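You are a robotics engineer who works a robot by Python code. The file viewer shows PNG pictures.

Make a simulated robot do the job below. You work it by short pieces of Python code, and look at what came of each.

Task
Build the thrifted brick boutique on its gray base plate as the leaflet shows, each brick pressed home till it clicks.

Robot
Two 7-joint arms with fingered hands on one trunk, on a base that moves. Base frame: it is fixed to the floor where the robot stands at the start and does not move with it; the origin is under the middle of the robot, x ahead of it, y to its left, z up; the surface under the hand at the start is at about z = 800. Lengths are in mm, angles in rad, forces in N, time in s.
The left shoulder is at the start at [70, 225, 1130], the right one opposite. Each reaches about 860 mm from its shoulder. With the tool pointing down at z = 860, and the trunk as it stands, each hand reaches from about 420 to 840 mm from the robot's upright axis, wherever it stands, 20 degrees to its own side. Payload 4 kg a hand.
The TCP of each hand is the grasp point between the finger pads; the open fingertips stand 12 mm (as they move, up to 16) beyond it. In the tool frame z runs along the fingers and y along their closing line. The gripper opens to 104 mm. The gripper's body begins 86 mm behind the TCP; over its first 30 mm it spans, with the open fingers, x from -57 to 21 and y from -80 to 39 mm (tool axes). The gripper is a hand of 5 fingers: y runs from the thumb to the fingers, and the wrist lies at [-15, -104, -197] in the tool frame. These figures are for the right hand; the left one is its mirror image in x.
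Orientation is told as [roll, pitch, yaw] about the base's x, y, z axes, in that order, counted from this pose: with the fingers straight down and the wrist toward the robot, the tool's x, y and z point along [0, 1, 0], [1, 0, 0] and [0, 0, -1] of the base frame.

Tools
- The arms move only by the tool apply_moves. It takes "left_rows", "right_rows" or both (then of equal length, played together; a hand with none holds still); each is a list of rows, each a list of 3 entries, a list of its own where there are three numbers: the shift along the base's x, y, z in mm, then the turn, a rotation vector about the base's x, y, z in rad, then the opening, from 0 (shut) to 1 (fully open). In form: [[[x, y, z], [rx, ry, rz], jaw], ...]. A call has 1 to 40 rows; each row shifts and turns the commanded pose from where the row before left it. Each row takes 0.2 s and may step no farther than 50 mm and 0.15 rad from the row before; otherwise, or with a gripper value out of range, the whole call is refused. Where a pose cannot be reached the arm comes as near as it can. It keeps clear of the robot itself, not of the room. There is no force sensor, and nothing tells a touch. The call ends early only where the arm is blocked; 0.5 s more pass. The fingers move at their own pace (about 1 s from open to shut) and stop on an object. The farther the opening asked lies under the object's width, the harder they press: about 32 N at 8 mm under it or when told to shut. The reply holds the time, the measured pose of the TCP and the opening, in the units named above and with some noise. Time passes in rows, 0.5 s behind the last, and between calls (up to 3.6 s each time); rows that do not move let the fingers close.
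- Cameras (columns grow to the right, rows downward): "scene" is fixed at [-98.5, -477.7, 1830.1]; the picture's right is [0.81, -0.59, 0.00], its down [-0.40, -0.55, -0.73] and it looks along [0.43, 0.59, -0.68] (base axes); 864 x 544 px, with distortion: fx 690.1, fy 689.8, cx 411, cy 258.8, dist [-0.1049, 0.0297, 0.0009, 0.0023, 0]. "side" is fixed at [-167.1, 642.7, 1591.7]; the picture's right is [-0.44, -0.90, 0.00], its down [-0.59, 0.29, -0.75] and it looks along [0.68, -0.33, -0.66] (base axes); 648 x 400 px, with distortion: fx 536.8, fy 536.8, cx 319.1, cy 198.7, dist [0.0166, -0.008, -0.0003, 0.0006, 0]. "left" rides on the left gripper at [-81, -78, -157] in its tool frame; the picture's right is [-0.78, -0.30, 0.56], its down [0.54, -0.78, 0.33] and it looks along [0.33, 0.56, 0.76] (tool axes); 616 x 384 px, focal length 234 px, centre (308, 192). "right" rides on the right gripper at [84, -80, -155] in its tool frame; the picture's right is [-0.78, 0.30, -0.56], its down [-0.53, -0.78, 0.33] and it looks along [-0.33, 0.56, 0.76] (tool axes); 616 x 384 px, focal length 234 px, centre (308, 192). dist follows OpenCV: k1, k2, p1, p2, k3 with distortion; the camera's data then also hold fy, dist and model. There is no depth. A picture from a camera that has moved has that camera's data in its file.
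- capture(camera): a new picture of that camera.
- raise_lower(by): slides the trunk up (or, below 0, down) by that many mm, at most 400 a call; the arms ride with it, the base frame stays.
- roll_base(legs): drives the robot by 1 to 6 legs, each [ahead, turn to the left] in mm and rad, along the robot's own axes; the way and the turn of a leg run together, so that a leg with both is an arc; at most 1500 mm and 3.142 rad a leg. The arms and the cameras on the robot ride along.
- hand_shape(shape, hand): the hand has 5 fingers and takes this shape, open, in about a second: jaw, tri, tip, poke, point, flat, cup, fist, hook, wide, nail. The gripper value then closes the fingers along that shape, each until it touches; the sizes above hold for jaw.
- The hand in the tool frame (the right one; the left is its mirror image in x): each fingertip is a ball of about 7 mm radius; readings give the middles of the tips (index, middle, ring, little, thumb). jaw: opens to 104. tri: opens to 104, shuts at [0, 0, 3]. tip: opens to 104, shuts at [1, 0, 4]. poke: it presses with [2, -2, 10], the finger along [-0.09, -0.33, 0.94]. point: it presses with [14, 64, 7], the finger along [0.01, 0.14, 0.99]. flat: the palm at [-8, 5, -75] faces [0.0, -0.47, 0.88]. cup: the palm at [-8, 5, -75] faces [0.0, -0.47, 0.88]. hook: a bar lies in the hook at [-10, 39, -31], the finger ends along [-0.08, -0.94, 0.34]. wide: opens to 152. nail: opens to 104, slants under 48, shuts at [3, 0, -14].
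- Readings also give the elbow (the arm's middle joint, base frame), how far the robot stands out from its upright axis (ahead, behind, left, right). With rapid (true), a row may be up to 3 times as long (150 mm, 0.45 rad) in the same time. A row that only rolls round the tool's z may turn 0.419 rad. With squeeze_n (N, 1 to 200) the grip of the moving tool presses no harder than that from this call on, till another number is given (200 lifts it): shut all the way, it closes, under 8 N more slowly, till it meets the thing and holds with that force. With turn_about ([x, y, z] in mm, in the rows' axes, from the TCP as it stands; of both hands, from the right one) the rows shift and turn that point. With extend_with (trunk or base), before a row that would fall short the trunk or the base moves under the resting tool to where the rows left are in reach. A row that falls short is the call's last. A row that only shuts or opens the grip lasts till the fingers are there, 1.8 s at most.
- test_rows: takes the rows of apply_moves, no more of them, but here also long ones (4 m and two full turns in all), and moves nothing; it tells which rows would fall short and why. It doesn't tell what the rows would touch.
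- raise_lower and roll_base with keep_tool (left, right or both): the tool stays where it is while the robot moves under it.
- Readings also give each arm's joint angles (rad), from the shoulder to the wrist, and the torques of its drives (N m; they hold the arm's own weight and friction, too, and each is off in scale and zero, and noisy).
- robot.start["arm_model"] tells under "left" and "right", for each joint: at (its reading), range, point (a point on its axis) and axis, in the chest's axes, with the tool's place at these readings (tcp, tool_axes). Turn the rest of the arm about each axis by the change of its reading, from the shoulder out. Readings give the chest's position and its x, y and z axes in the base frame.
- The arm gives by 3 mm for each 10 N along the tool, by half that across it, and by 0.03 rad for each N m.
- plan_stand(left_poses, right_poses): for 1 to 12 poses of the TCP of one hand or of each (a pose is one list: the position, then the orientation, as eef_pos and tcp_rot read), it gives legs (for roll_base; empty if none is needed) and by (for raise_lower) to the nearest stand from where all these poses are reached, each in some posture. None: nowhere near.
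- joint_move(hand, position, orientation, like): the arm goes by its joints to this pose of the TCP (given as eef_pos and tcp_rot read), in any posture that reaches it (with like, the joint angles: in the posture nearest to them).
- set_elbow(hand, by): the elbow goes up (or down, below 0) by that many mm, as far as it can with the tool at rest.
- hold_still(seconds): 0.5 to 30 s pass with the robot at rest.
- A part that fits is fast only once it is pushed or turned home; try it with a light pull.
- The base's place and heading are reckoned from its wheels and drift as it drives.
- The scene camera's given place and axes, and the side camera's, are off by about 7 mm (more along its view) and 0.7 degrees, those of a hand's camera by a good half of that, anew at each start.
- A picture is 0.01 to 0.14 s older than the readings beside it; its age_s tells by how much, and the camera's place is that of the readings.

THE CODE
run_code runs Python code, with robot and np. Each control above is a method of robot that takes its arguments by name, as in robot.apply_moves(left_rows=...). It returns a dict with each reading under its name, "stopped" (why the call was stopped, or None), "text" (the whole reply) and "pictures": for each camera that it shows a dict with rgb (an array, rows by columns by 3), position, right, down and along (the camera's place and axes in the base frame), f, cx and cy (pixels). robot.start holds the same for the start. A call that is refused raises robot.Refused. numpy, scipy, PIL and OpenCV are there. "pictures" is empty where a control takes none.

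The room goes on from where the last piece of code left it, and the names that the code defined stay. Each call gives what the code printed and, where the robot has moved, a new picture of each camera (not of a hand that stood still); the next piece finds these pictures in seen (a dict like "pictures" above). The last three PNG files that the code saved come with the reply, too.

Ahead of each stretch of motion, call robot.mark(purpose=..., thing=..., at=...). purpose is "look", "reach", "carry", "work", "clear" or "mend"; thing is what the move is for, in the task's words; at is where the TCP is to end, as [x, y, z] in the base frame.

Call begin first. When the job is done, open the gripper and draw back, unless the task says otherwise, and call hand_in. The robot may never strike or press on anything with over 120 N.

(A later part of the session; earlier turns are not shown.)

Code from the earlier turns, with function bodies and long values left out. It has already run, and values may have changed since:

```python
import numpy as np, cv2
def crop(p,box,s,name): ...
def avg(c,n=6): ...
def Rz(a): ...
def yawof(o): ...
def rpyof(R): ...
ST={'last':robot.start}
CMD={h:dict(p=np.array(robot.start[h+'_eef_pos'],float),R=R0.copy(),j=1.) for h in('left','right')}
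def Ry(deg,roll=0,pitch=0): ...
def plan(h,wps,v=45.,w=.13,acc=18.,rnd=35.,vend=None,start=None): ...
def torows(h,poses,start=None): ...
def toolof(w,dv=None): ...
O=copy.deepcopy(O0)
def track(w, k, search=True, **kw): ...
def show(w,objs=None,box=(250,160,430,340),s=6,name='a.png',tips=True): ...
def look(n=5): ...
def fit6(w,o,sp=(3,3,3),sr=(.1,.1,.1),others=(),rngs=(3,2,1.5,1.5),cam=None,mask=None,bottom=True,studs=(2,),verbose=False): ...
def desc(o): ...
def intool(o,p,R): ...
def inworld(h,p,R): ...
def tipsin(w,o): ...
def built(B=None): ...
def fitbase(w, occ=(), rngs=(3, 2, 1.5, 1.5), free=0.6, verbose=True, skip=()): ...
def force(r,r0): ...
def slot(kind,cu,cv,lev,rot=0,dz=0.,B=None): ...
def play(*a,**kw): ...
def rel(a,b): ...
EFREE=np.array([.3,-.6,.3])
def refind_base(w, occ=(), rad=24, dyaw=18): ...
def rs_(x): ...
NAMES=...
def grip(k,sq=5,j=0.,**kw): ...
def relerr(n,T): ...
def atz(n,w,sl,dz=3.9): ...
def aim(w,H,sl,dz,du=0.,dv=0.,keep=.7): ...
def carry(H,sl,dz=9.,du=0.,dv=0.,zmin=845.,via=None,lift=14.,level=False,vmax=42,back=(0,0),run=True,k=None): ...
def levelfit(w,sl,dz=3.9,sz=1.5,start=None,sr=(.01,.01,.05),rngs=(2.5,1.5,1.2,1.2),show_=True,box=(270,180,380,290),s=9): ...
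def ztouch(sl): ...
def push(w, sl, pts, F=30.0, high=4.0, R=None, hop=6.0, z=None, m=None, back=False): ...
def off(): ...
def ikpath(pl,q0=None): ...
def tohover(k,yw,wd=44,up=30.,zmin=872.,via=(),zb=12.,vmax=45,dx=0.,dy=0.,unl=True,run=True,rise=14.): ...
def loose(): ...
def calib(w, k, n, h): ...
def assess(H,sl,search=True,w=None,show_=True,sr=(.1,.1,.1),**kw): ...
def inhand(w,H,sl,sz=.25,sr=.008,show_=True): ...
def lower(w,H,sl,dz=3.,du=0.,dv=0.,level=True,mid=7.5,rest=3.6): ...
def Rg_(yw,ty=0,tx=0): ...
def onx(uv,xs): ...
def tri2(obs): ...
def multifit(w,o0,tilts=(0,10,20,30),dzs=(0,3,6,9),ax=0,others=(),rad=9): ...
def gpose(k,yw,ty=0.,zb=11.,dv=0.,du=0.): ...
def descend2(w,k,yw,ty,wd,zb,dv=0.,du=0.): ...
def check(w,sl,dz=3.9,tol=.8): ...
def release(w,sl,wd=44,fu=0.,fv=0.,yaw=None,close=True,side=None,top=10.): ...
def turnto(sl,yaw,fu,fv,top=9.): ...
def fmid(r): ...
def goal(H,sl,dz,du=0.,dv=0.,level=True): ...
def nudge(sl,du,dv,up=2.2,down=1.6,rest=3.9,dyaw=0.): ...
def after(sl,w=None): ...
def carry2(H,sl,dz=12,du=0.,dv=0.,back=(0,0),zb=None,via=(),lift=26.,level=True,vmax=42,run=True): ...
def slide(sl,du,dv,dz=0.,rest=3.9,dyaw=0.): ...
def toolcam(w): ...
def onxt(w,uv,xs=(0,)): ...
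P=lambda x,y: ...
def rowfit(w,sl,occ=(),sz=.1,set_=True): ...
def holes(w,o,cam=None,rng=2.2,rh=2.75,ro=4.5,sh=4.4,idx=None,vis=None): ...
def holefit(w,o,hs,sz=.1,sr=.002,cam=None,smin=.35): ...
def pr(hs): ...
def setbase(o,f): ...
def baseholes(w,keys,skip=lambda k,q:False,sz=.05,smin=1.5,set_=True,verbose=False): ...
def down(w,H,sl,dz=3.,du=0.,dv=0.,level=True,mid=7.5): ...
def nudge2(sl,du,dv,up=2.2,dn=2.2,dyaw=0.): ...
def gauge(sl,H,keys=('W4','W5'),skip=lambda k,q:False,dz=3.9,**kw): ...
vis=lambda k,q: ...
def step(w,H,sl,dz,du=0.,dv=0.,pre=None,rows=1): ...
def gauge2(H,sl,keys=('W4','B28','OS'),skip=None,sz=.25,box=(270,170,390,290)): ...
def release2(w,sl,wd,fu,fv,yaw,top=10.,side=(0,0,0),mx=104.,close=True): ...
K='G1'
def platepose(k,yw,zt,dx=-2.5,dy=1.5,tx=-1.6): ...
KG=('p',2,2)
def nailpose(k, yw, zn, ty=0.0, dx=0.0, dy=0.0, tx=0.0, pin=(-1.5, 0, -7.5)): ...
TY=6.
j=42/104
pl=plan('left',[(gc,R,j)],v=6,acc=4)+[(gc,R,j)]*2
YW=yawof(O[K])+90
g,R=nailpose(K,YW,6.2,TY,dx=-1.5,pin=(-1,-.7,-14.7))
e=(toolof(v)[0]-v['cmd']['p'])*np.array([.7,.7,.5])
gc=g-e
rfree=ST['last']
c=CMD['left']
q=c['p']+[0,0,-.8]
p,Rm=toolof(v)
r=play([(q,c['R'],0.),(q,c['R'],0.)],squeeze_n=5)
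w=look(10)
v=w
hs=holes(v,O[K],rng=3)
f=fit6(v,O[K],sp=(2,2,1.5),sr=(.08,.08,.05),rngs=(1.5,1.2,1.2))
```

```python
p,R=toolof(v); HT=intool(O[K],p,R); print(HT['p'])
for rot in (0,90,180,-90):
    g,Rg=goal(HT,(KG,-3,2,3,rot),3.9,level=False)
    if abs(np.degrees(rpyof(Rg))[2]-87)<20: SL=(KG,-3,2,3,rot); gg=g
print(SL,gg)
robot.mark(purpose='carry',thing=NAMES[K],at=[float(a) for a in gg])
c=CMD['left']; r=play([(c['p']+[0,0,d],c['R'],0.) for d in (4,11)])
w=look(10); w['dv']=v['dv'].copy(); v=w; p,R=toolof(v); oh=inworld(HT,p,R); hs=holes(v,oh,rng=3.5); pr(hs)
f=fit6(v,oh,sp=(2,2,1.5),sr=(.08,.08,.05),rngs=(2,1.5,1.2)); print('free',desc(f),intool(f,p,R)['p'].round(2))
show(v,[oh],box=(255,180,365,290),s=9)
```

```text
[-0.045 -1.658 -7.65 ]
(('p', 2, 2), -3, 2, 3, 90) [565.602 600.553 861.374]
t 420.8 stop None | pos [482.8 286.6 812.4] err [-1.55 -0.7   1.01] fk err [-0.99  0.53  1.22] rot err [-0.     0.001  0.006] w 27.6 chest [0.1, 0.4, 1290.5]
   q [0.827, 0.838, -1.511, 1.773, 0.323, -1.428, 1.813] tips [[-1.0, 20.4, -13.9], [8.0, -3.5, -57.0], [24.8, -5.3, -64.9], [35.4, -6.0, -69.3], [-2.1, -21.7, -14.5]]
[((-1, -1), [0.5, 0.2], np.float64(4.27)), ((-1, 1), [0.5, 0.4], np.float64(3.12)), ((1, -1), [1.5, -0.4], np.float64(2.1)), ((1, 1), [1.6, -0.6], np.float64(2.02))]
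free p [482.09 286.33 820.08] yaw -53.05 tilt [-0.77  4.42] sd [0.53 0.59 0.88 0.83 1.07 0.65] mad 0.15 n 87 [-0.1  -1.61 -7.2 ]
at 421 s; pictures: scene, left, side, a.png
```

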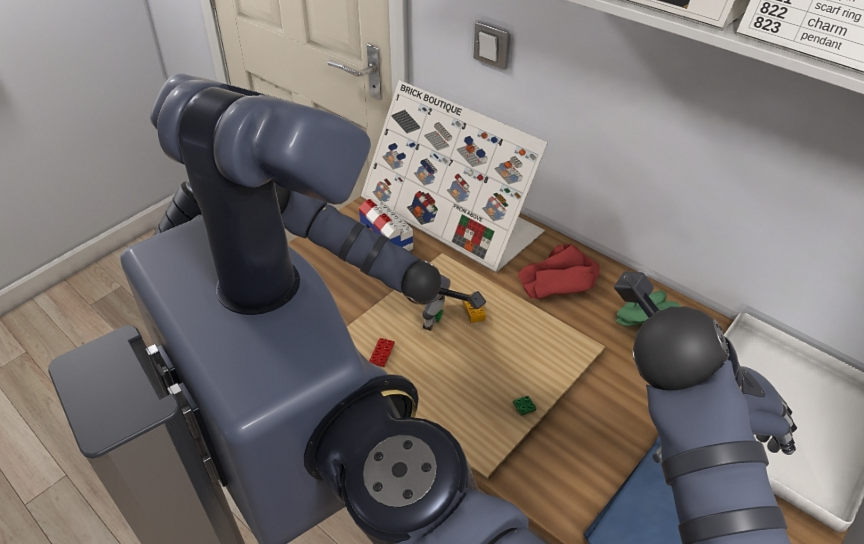

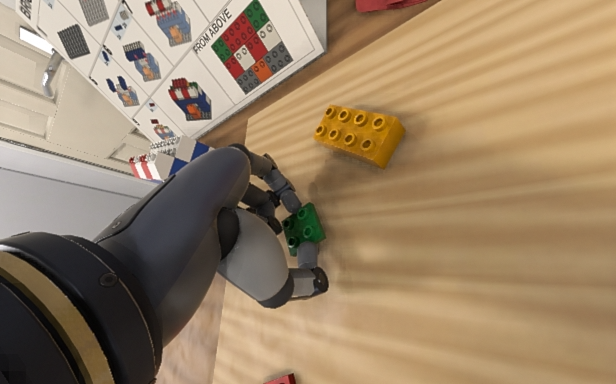

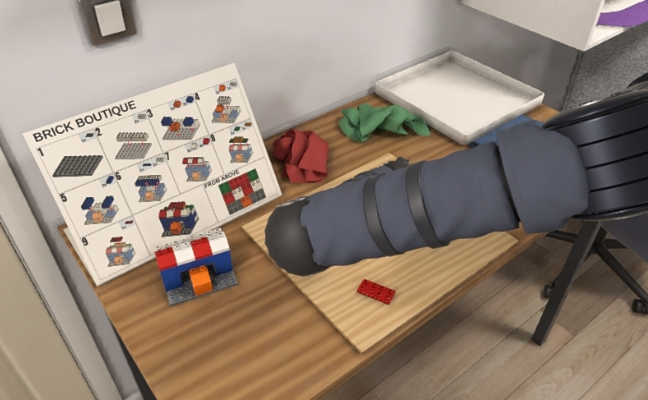

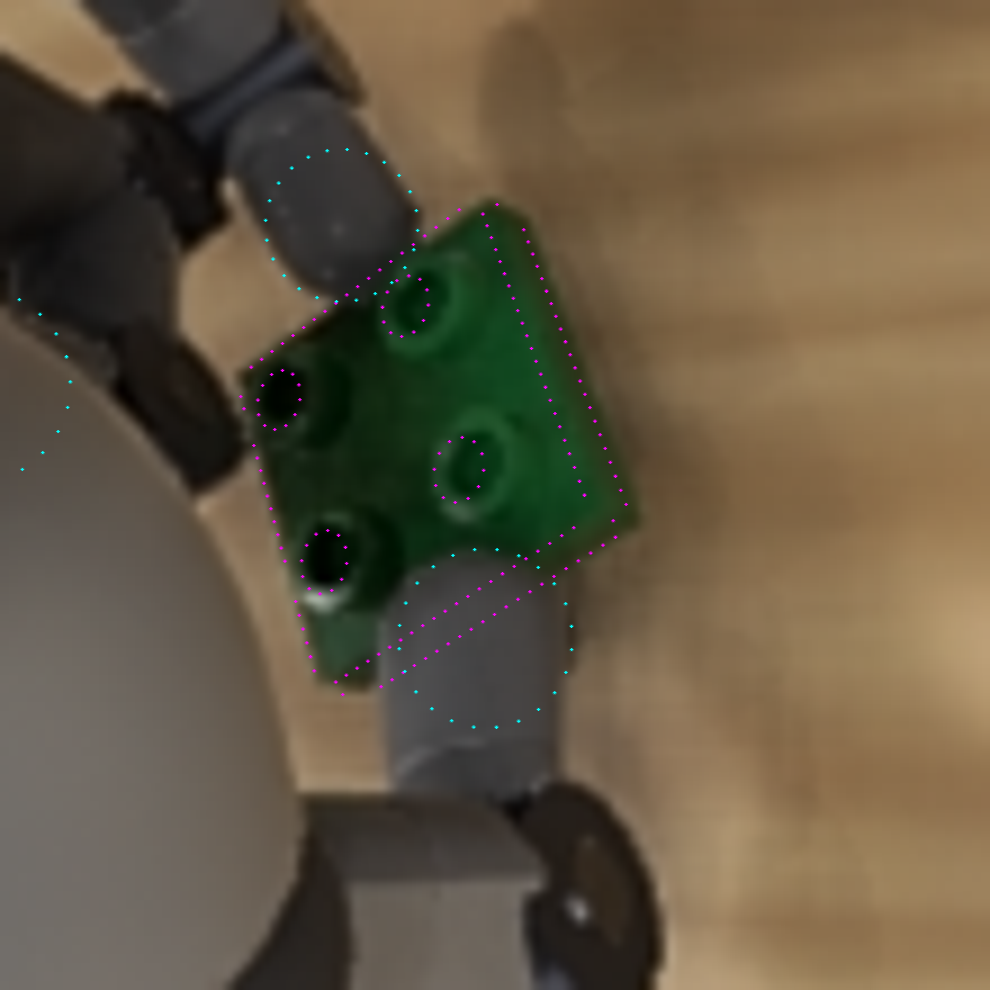

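```python
H1=intool(f,p,R); g,Rg=goal(H1,SL,12,dv=3.5,level=False); c=CMD['left']; Bm=O['base']['R']; print(g,np.degrees(rpyof(Rg)))
pl=plan('left',[(c['p']+[0,0,22],None,None),(np.array([505,340,868.]),Rg_(48,4,0),None),(np.array([556,470,897.]),Rg,None),(g+Bm@[12,5,27],None,None),(g+Bm@[0,2,12],None,None),(g,None,None)],v=36,acc=8,rnd=12,vend=4)
t=robot.test_rows(left_rows=torows('left',pl))['text']; print(len(pl),t[:60],ikpath(pl),[p.round(0).tolist() for p,_,j in pl]); assert 'every row' in t
r=play(pl); rfree=r
v=look(10); refind_base(v,rad=4.5,dyaw=3); p,R=toolof(v); oh=inworld(H1,p,R); fitbase(v,[oh],free=1.5)
vis2=lambda k,q: k=='W5' and q['s'][0]<-28
baseholes(v,['W4','W5'],skip=vis2,verbose=True); p,R=toolof(v); oh=inworld(H1,p,R)
n=fit6(v,oh,sp=(1.5,1.5,.3),sr=(.03,.03,.03),others=built(),rngs=(2,1.5,1.2)); H=intool(n,p,R); print(desc(n),H['p'].round(2),H1['p'].round(2)); relerr(n,slot(*SL)); pr(holes(v,n))
show(v,[n,O['base']]+built(),box=(240,170,380,310),s=7,tips=False)
```

```text
[569.652 600.425 869.899] [ 1.611 -0.702 87.516]
17 every row is in reach
left fingertips at the last pose, as n (True, np.float64(0.38), array([ 0.99,  0.86, -1.24,  0.86,  0.68, -1.28,  1.7 ])) [[484.0, 287.0, 817.0], [485.0, 288.0, 829.0], [490.0, 301.0, 843.0], [499.0, 324.0, 858.0], [509.0, 350.0, 870.0], [518.0, 374.0, 876.0], [528.0, 398.0, 881.0], [537.0, 422.0, 886.0], [546.0, 446.0, 892.0], [556.0, 470.0, 896.0], [561.0, 504.0, 897.0], [567.0, 539.0, 897.0], [571.0, 567.0, 897.0], [573.0, 588.0, 895.0], [572.0, 599.0, 883.0], [570.0, 600.0, 874.0], [570.0, 600.0, 870.0]]
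t 424.6 stop None | pos [568.7 600.  870.9] err [-0.95 -0.42  1.  ] fk err [-1.37  0.12  0.64] rot err [0.003 0.002 0.004] w 27.3 chest [0.2, 0.6, 1290.4]
   q [0.991, 0.869, -1.244, 0.867, 0.679, -1.293, 1.709] tips [[-1.1, 20.0, -13.0], [8.0, -3.5, -57.0], [24.8, -5.3, -64.9], [35.4, -6.0, -69.3], [-2.1, -21.7, -14.5]]
base -> [534.161 551.676 800.676] -92.4552688148956
base moved [-0.38 -0.1 ] -0.11 dv [ 0.042  0.011 -0.293  0.    -0.001  0.   ] mads {'W1': (55, 0.14), 'W2': (38, 0.15), 'OS': (1, 0.1), 'W3': (49, 0.52), 'B24b': (29, 0.05), 'B24a': (21, 0.18), 'W5': (113, 0.29), 'W4': (187, 0.28), 'B28': (53, 0.77), 'RS1': (129, 0.17), 'WS1': (52, 0.43), 'WS2': (52, 0.15)}
  shift [-0.18  0.24 -0.01] rms 0.43 9
base [534.03 551.74 800.68] -92.86
[((1, 3), [-0.0, -0.0], np.float64(3.53)), ((1, 5), [0.1, -0.1], np.float64(3.62)), ((3, 3), [-0.0, 0.1], np.float64(3.97)), ((3, 5), [-0.0, -0.0], np.float64(4.9)), ((5, 3), [0.1, 0.1], np.float64(4.44)), ((5, 5), [0.1, 0.1], np.float64(4.31)), ((7, 3), [0.9, 2.0], np.float64(0.63)), ((7, 5), [-0.4, -0.2], np.float64(2.13)), ((-3, 3), [2.1, 0.4], np.float64(0.69)), ((-3, 5), [0.2, 1.1], np.float64(1.64)), ((-1, 3), [-2.1, -0.3], np.float64(1.05)), ((-1, 5), [0.1, -0.2], np.float64(3.12))]
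  shift [-0.04  0.04 -0.01] rms 0.398 9
base [534.07 551.78 800.68] -92.95
p [569.66 598.25 877.45] yaw -2.05 tilt [0.41 1.57] sd [0.24 0.26 0.29 0.78 0.93 0.53] mad 0.18 n 88 [-0.6  -1.99 -7.15] [-0.1  -1.61 -7.2 ]
   off slot, plate axes (u,v,z) [-0.25  1.15 12.07] turn [-1.58  0.4   0.9 ]
[((-1, -1), [-0.1, 0.4], np.float64(2.85)), ((-1, 1), [-0.2, 0.7], np.float64(3.42)), ((1, -1), [0.3, -0.1], np.float64(3.27)), ((1, 1), [0.2, -0.0], np.float64(2.84))]
at 425 s; pictures: scene, left, side, a.png
```

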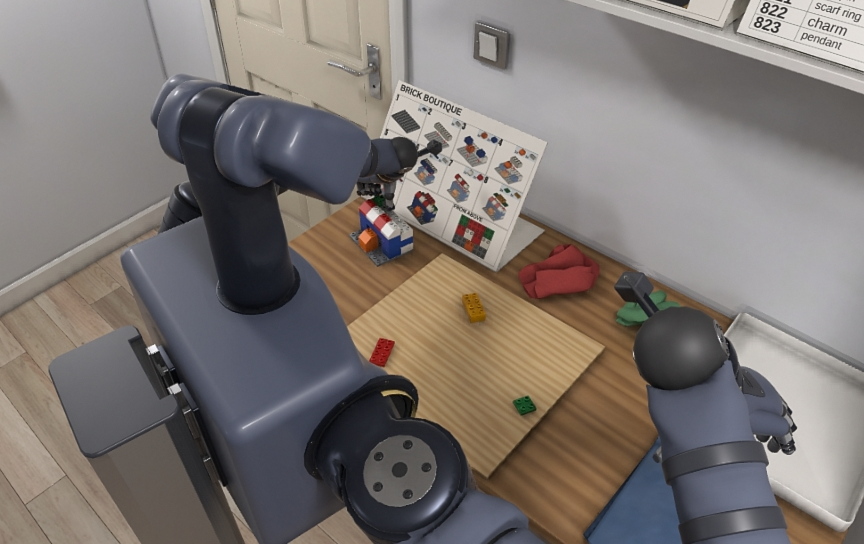

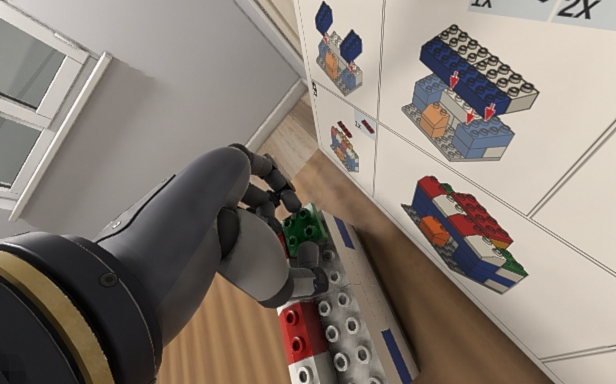

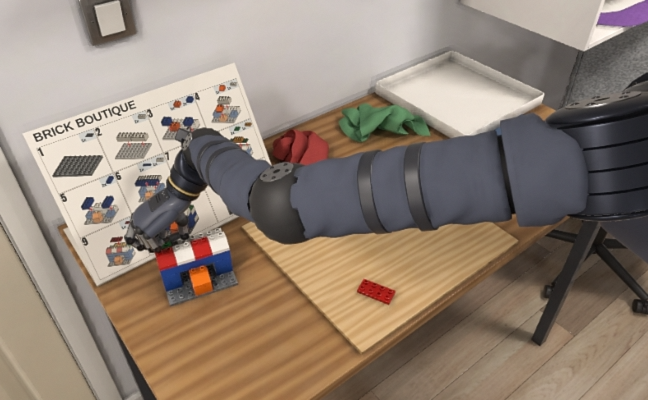

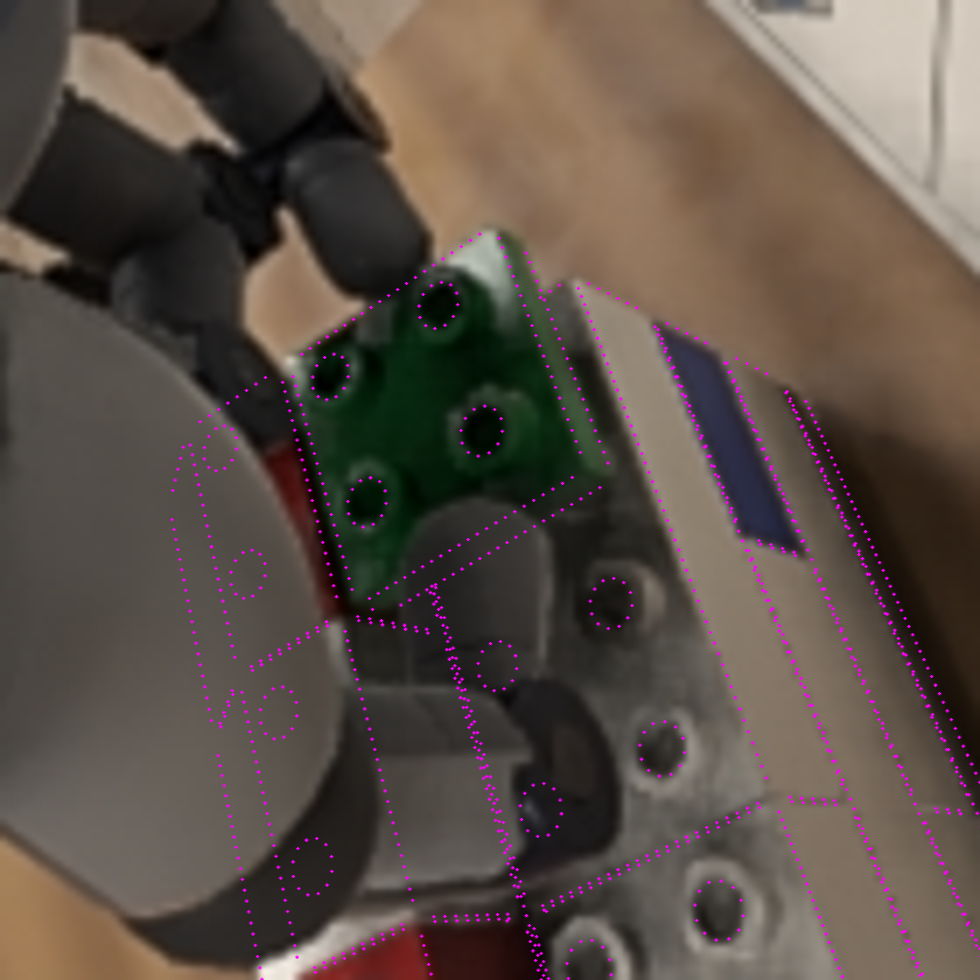

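```python
vis2=lambda k,q: (k=='W5' and not(q['s'][0]>-10 and q['s'][1]>30)) or (k=='W4' and q['s'][0]>50) or (k=='WS2' and q['s'][0]>50)
fitbase(v,[n],free=1.5); print(O['base']['p'],yawof(O['base'])); relerr(n,slot(*SL))
baseholes(v,['W4','W5','RS1','WS2'],skip=vis2,verbose=True,set_=True); relerr(n,slot(*SL))
hs=holes(v,n); n2=holefit(v,n,hs,.1,.002); relerr(n2,slot(*SL))
crop(v,(260,185,370,295),9,'b.png'); s3=avg('side',8); crop(s3,(130,205,240,305),9,'c.png')
```

```text
base moved [-0.3  -0.19] 0.38 dv [ 0.034  0.022 -0.288  0.    -0.001 -0.   ] mads {'W1': (55, 0.14), 'W2': (38, 0.15), 'OS': (1, 0.1), 'W3': (49, 0.52), 'B24b': (29, 0.06), 'B24a': (21, 0.18), 'W5': (112, 0.3), 'W4': (187, 0.29), 'B28': (53, 0.77), 'RS1': (129, 0.17), 'WS1': (52, 0.44), 'WS2': (52, 0.15)}
[533.766 551.583 800.676] -92.57122341418881
   off slot, plate axes (u,v,z) [-0.23  1.76 12.07] turn [-1.57  0.41  0.52]
  shift [-0.18  0.26 -0.01] rms 0.159 10
base [534.04 551.75 800.68] -92.89
[((1, 3), [-0.0, -0.1], np.float64(3.53)), ((1, 5), [0.1, -0.1], np.float64(3.61)), ((3, 3), [-0.0, -0.0], np.float64(3.97)), ((3, 5), [-0.0, -0.0], np.float64(4.9)), ((5, 3), [0.1, 0.1], np.float64(4.44)), ((5, 5), [0.1, 0.1], np.float64(4.3)), ((-1, 5), [-0.0, -0.3], np.float64(3.12)), ((1, 1), [-0.2, -0.0], np.float64(4.15)), ((3, 1), [-0.2, -0.0], np.float64(4.33)), ((5, 1), [-0.0, -0.0], np.float64(6.6))]
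  shift [ 0.01 -0.01  0.  ] rms 0.169 10
base [534.03 551.74 800.68] -92.91
   off slot, plate axes (u,v,z) [-0.26  1.22 12.07] turn [-1.58  0.4   0.86]
   off slot, plate axes (u,v,z) [-0.5   1.29 12.08] turn [-1.59  0.42 -0.12]
at 425 s; pictures: b.png, c.png
```

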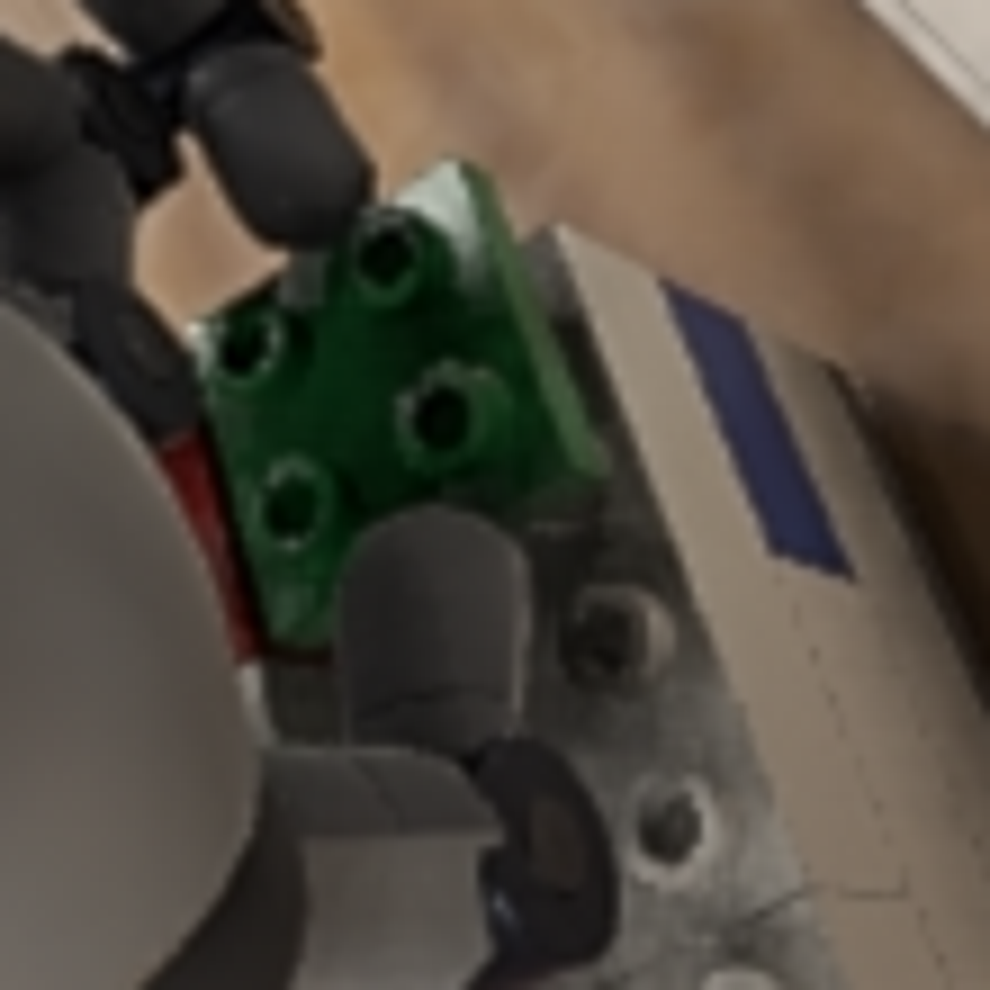

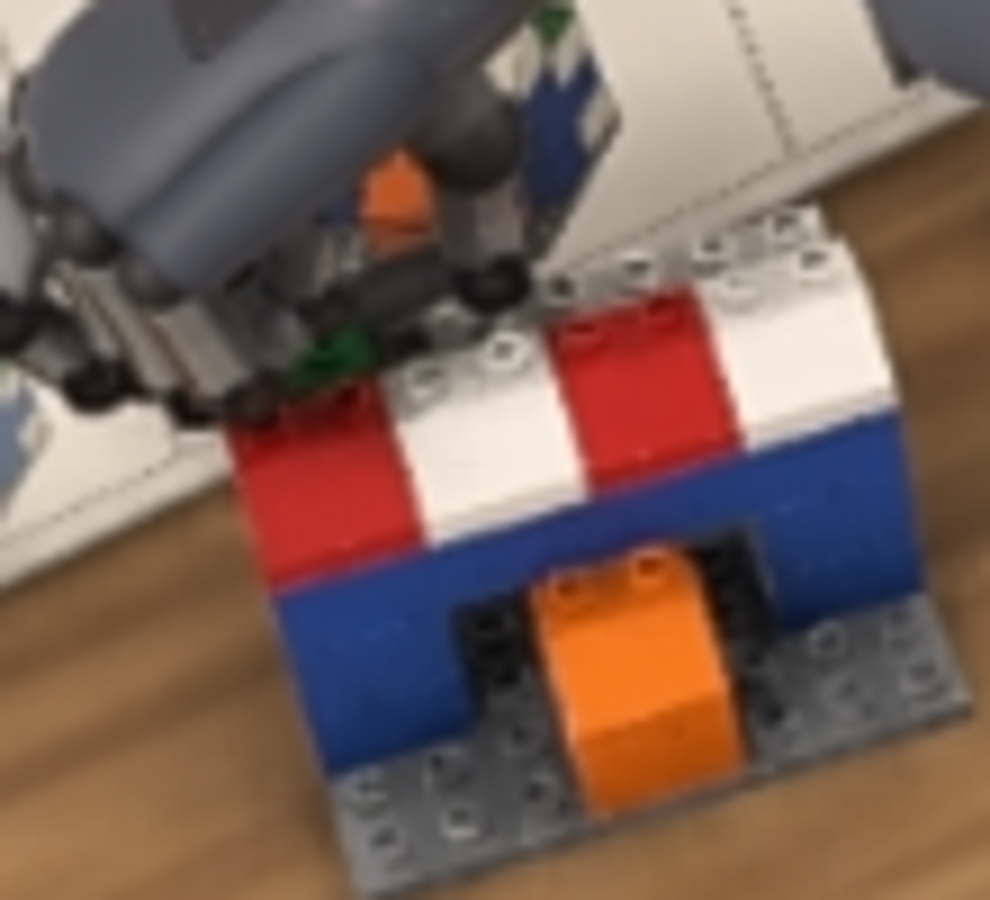

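```python
O['base']=dict(O['base'],p=np.array([533.9,551.66,O['base']['p'][2]]),R=Rz(np.radians(-92.73)))
nn=dict(n,p=(n['p']+n2['p'])/2,R=Rz(np.radians(-.45))@n['R']); H=intool(nn,p,R)
r=down(v,H,SL,dz=3.4,level=False,mid=7.5)
def gaugeG(H,sl,keys,skip,dz=4.2,box=(250,175,370,295)):
    w=look(10); p,R=toolof(w); oh=inworld(H,p,R); fitbase(w,[oh],free=1.5); fitbase(w,[oh],free=1.5); p,R=toolof(w); oh=inworld(H,p,R)
    print('by hand'); relerr(oh,slot(*sl))
    n=fit6(w,oh,sp=(1.5,1.5,.4),sr=(.03,.03,.03),others=built(),rngs=(2,1.5,1.2)); h=intool(n,p,R); print('edges',h['p'].round(2)); relerr(n,slot(*sl)); atz(n,w,sl,dz)
    baseholes(w,keys,skip=skip); hs=holes(w,slot(*sl,dz=dz)); pr(hs); print('edges on holes base'); atz(n,w,sl,dz)
    show(w,[n,O['base']]+built(),box=box,s=9,tips=False); return w,n,h
v,n,H2=gaugeG(H,SL,['W4','W5','RS1','WS2'],vis2)
```

```text
t 425.5 stop None | pos [567.8 599.6 862.4] err [-0.51 -0.47  1.22] fk err [-0.95  0.13  1.6 ] rot err [-0.001  0.     0.008] w 27.3 chest [0.4, 0.6, 1290.4]
   q [0.965, 0.883, -1.234, 0.887, 0.679, -1.258, 1.738] tips [[-1.1, 20.0, -13.0], [8.0, -3.5, -57.0], [24.8, -5.3, -64.9], [35.4, -6.0, -69.3], [-2.1, -21.7, -14.5]]
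force [-0.2 -0.8  1.1]
base moved [-0.23 -0.39] 0.17 dv [ 0.025  0.043  0.223  0.     0.    -0.   ] mads {'W1': (56, 0.11), 'W2': (39, 0.08), 'OS': (1, 0.55), 'W3': (50, 0.52), 'B24b': (28, 0.08), 'B24a': (21, 0.19), 'W5': (110, 0.27), 'W4': (189, 0.18), 'B28': (52, 0.62), 'RS1': (134, 0.12), 'WS1': (45, 0.67), 'WS2': (48, 0.38)}
base moved [-0.03 -0.05] 0.0 dv [ 0.003  0.005  0.228  0.     0.    -0.   ] mads {'W1': (56, 0.11), 'W2': (39, 0.08), 'OS': (1, 0.55), 'W3': (50, 0.52), 'B24b': (28, 0.08), 'B24a': (21, 0.19), 'W5': (110, 0.25), 'W4': (189, 0.18), 'B28': (52, 0.63), 'RS1': (134, 0.12), 'WS1': (45, 0.68), 'WS2': (48, 0.39)}
by hand
   off slot, plate axes (u,v,z) [-0.2   0.55  4.54] turn [ 0.14 -0.17  0.02]
edges [-0.44 -1.88 -7.06]
   off slot, plate axes (u,v,z) [-0.18  0.35  4.45] turn [-0.41  0.22  0.23]
   if it rests at 4.2 : [-0.32  0.21  4.2 ]
  shift [-0.14  0.18  0.01] rms 0.199 9
base [533.83 551.36 800.68] -92.76
  shift [ 0.03 -0.02  0.01] rms 0.23 9
base [533.8  551.33 800.68] -92.72
[((-1, -1), [0.1, 0.3], np.float64(1.88)), ((-1, 1), [-0.2, 1.0], np.float64(3.41)), ((1, -1), [0.4, 0.4], np.float64(2.76)), ((1, 1), [0.1, 0.3], np.float64(3.21))]
edges on holes base
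   if it rests at 4.2 : [-0.3  -0.07  4.2 ]
at 425 s; pictures: scene, left, side, a.png
```

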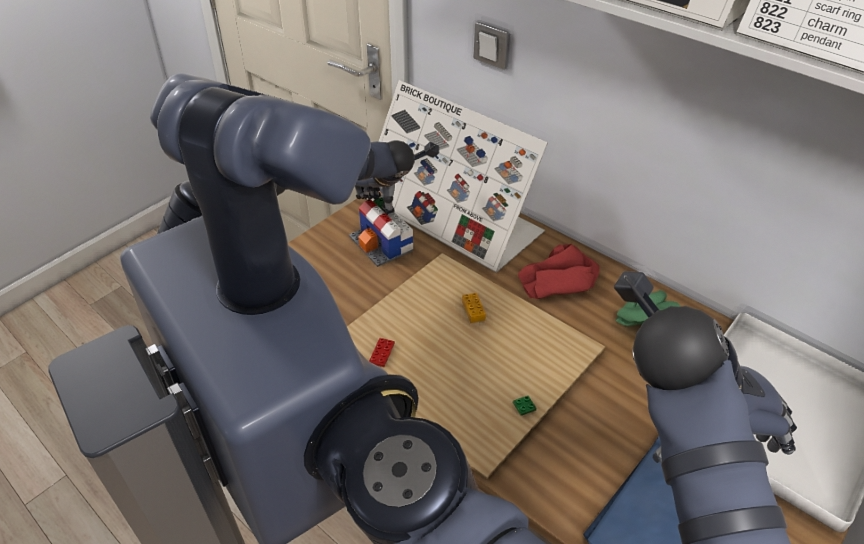

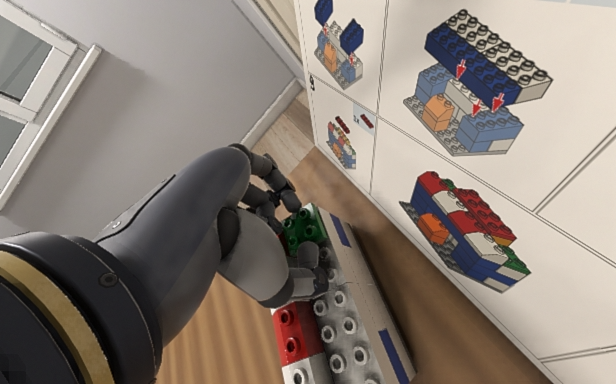

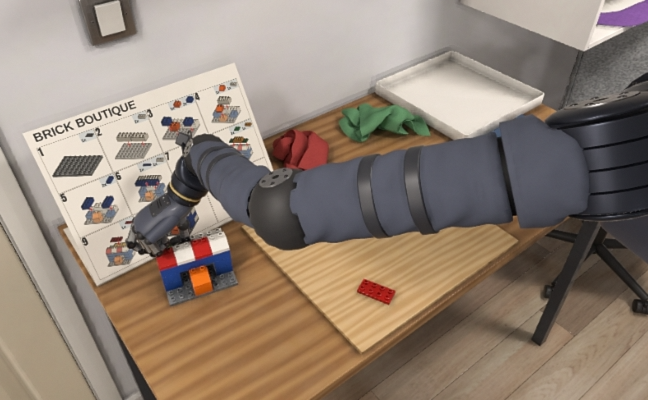

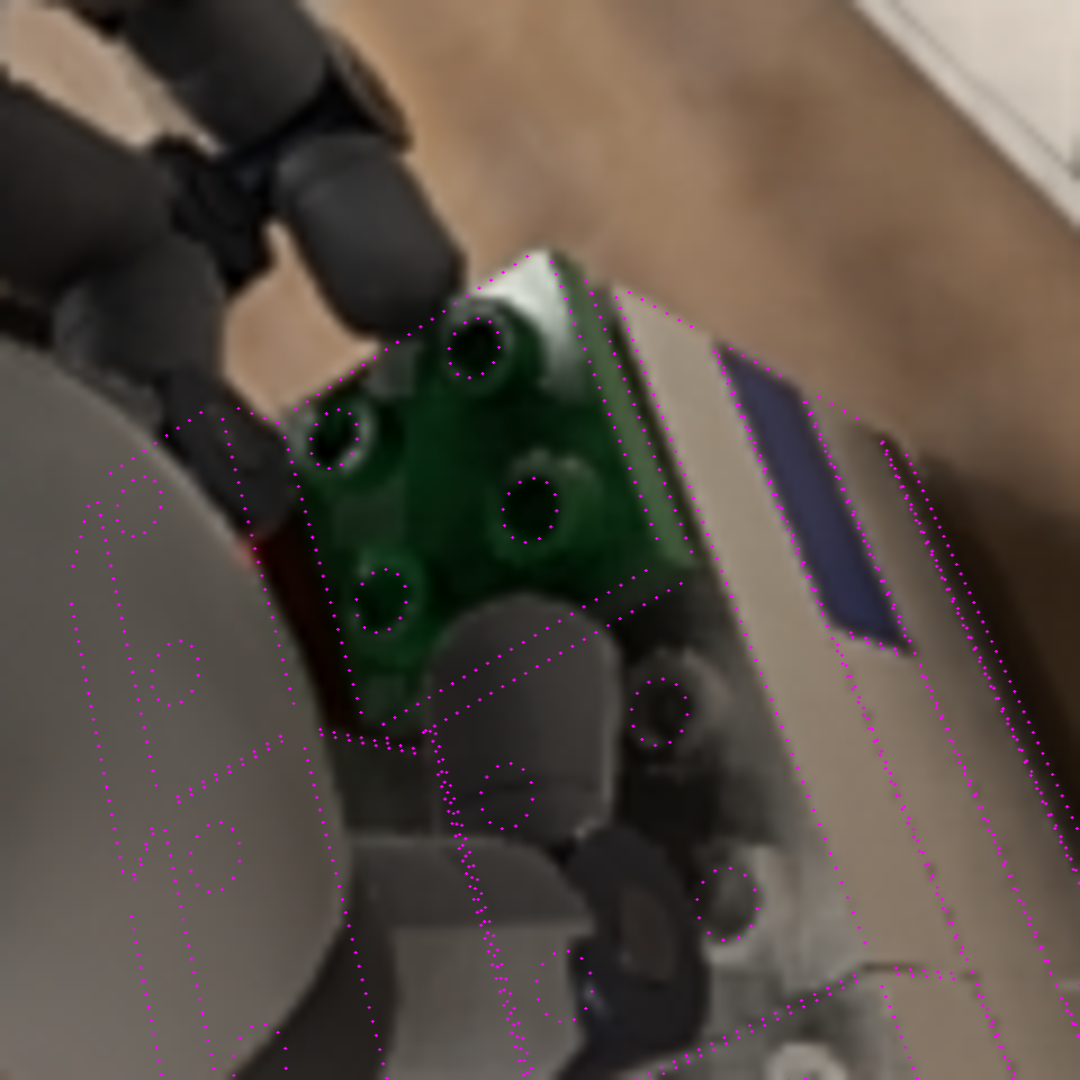

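```python
c=CMD['left']; j=42/104; Bm=O['base']['R']; SLG1=SL
robot.mark(purpose='clear',thing=NAMES[K],at=[float(a) for a in c['p']+[0,0,30]])
r=play([(c['p'],c['R'],j)]+plan('left',[(c['p']+[0,0,6],None,j),(c['p']+Bm@[4,2,30],None,j)],v=14,acc=6,rnd=3,start=dict(p=c['p'],R=c['R'],j=j)))
O[K]['on']='plate'
v=look(10); fitbase(v,[slot(*SL,dz=3.9)],free=1.5); fitbase(v,[slot(*SL,dz=3.9)],free=1.5)
n=levelfit(v,SL,3.9,sz=.3,box=(260,175,380,295),s=9); baseholes(v,['W4','W5','RS1','WS2'],skip=vis2,verbose=True); pr(holes(v,slot(*SL,dz=3.9))); atz(n,v,SL)
```

```text
t 428.0 stop None | pos [569.4 595.5 891. ] err [-0.72 -0.48 -0.18] fk err [ 0.4  -1.11  1.79] rot err [-0.001  0.     0.006] w 42.4 chest [0.3, 0.6, 1290.4]
   q [0.997, 0.922, -1.216, 0.974, 0.681, -1.335, 1.731] tips [[-0.9, 28.0, -14.4], [7.8, -3.6, -47.2], [25.6, -6.9, -55.0], [36.3, -9.5, -60.9], [-1.0, -29.3, -14.3]]
base moved [-0.28  0.47] 0.18 dv [ 0.031 -0.053  0.18   0.001  0.     0.   ] mads {'W1': (46, 0.17), 'W2': (33, 0.13), 'OS': (17, 0.08), 'W3': (42, 0.52), 'B24b': (29, 0.13), 'B24a': (19, 0.13), 'W5': (104, 0.3), 'W4': (217, 0.29), 'B28': (52, 0.52), 'RS2': (20, 0.12), 'RS1': (114, 0.21), 'WS1': (39, 0.65), 'WS2': (75, 0.17)}
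base moved [-0.03  0.05] 0.0 dv [ 0.004 -0.005  0.19   0.001  0.     0.   ] mads {'W1': (46, 0.17), 'W2': (33, 0.13), 'OS': (17, 0.08), 'W3': (42, 0.51), 'B24b': (29, 0.13), 'B24a': (19, 0.14), 'W5': (104, 0.3), 'W4': (217, 0.29), 'B28': (52, 0.52), 'RS2': (19, 0.11), 'RS1': (114, 0.2), 'WS1': (39, 0.65), 'WS2': (75, 0.17)}
level fit p [567.7  598.49 869.24] yaw -2.43 tilt [0.35 0.  ] sd [0.16 0.17 0.28 0.43 0.44 0.41] mad 0.18 n 147
   off slot, plate axes (u,v,z) [-0.1   0.11  3.86] turn [-0.    0.35  0.11]
   if it rests at 3.9 : [-0.08  0.13  3.9 ]
  shift [-0.11  0.17  0.  ] rms 0.114 9
base [533.67 551.95 800.68] -92.71
[((1, 3), [-0.0, 0.1], np.float64(3.08)), ((1, 5), [-0.1, -0.1], np.float64(4.19)), ((3, 3), [-0.0, -0.0], np.float64(3.87)), ((3, 5), [-0.0, -0.0], np.float64(4.19)), ((5, 3), [0.1, -0.0], np.float64(4.2)), ((5, 5), [0.1, 0.1], np.float64(4.56)), ((-1, 5), [-0.1, -0.2], np.float64(3.76)), ((1, 1), [0.9, -2.0], np.float64(1.31)), ((3, 1), [-0.2, -0.0], np.float64(4.2)), ((5, 1), [-0.0, -0.0], np.float64(5.85))]
  shift [ 0.02 -0.01  0.  ] rms 0.126 9
base [533.67 551.94 800.68] -92.68
[((-1, -1), [-0.0, -0.2], np.float64(3.23)), ((-1, 1), [-0.6, 0.3], np.float64(2.57)), ((1, -1), [0.1, -0.2], np.float64(3.24)), ((1, 1), [-0.7, 0.4], np.float64(2.49))]
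   if it rests at 3.9 : [-0.07 -0.16  3.9 ]
at 428 s; pictures: scene, left, side, a.png
```

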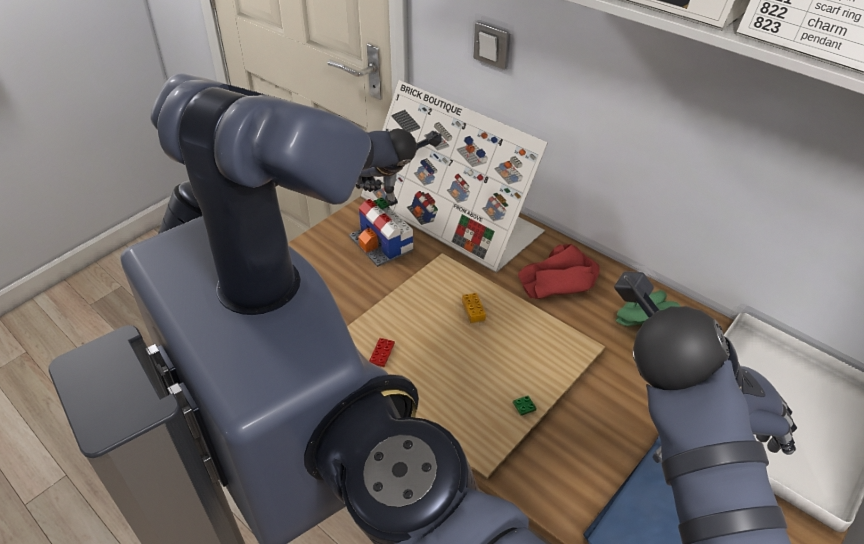

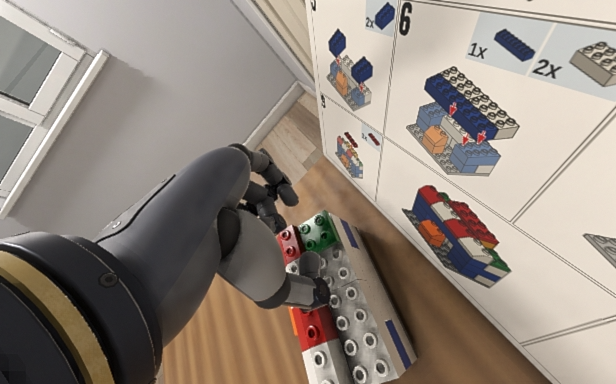

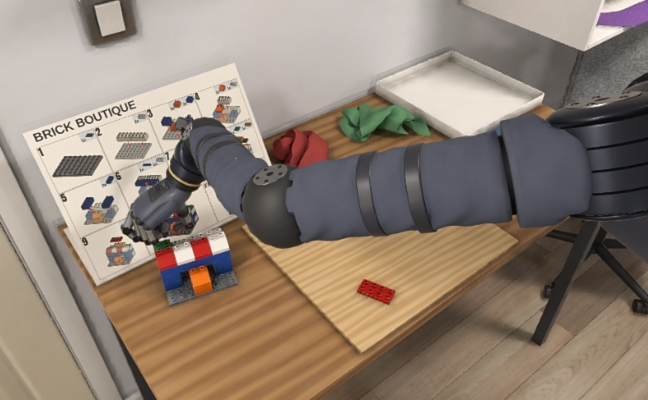

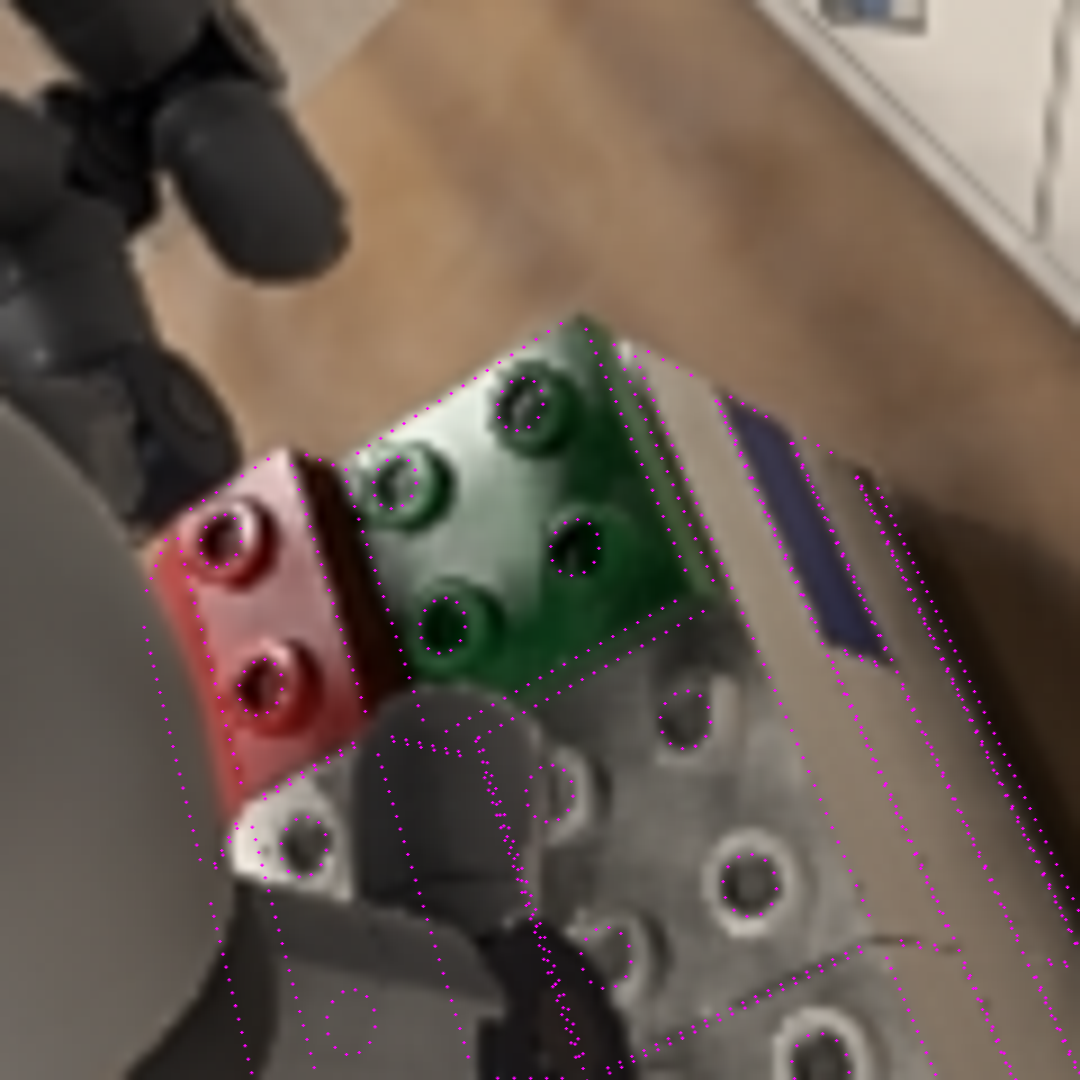

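```python
K='G2'; c=CMD['left']
def nailhover(k,yw,via,zn=30,dx=0.,run=True):
    g,R=nailpose(k,yw,zn,0.,dx=dx,pin=(-1.2,-.7,-14.7)); h=g-EFREE; c=CMD['left']; d=(h-c['p'])*[1,1,0]; d/=np.linalg.norm(d)
    pl=plan('left',list(via)+[(h-d*25+[0,0,14],R,42/104),(h,None,None)],v=45,acc=13,rnd=22,vend=5)
    t=robot.test_rows(left_rows=torows('left',pl))['text']; print(len(pl),t[:60].split('\n')[0],ikpath(pl+[(h-[0,0,zn-6],R,0)]))
    if run:
        assert 'every row' in t; robot.mark(purpose='reach',thing=NAMES[k],at=[float(a) for a in g-[0,0,zn-6]]); return play(pl)
for yw in (75,-15):
    nailhover(K,yw,[(np.array([555,470,897.]),Ry(80 if yw>0 else 60),None)],run=False)
```

```text
17 every row is in reach (True, np.float64(0.05), array([ 0.9 , -0.03, -1.56,  1.13,  0.58, -1.87,  2.54]))
19 every row is in reach (True, np.float64(0.64), array([ 0.85,  0.43, -1.61,  1.66,  0.23, -1.08,  1.32]))
at 428 s; pictures: scene, side
```

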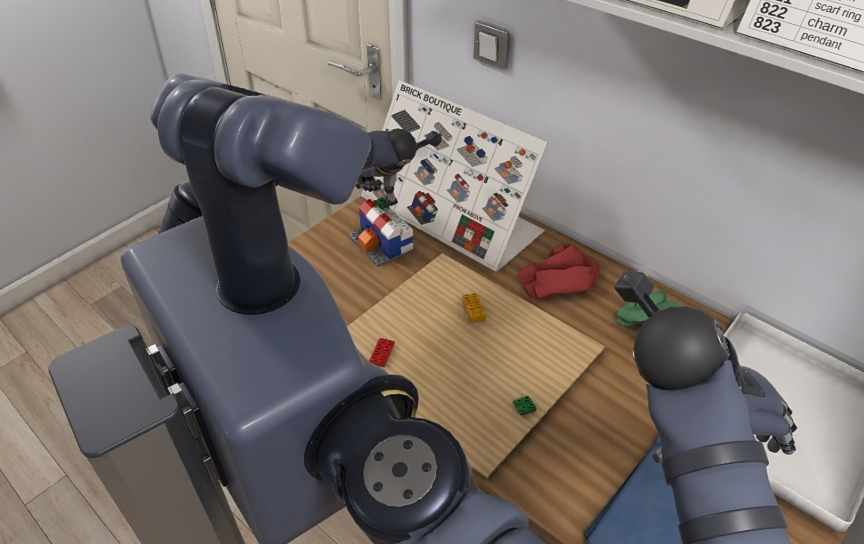

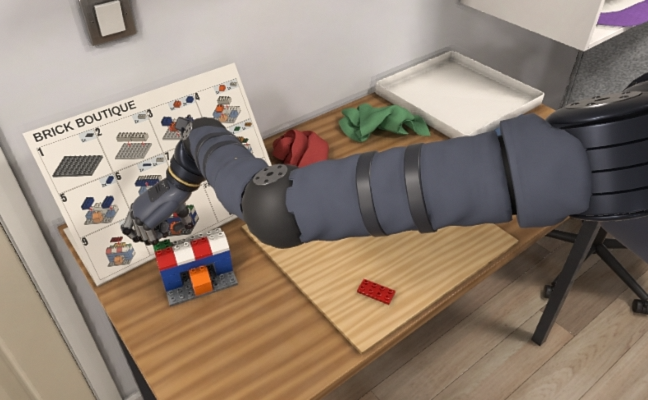

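```python
YW=yawof(O[K])+90
r=nailhover(K,YW,[(np.array([558,470,899.]),Ry(70),None)],dx=-1.)
v=look(8); track(v,K); print(desc(O[K]),tipsin(v,O[K])); pr(holes(v,O[K])); show(v,loose(),box=(250,170,390,310),s=7)
```

```text
19 every row is in reach (True, np.float64(0.58), array([ 0.87,  0.42, -1.63,  1.66,  0.23, -1.08,  1.34]))
t 432.1 stop None | pos [481.3  16.1 826.1] err [-1.31  0.99  0.75] fk err [ 0.04 -1.01  0.66] rot err [-0.001  0.002  0.008] w 42.4 chest [0.9, -0.4, 1290.4]
   q [0.913, 0.44, -1.628, 1.728, 0.276, -1.131, 1.342] tips [[-0.9, 28.0, -14.4], [7.8, -3.6, -47.2], [25.6, -6.9, -55.0], [36.3, -9.5, -60.9], [-1.0, -29.3, -14.3]]
n 120 mad 0.134
G2 moved [-0.27 -0.33] 0.6 now [481.91  14.16 810.35] -104.36 dv [ 0.    -0.     0.158  0.     0.     0.   ]
  mads {'G2': 0.14}
p [481.91  14.16 810.35] yaw -104.36 tilt [0. 0.] [[0.6, 27.8, 29.9], [-8.2, -3.7, 62.8], [0.6, -29.5, 30.0]]
[((-1, -1), [-0.2, -0.1], np.float64(2.86)), ((-1, 1), [-0.1, -0.0], np.float64(2.5)), ((1, -1), [-0.2, -0.0], np.float64(2.4)), ((1, 1), [-0.3, -0.1], np.float64(2.55))]
at 432 s; pictures: scene, left, side, a.png
```

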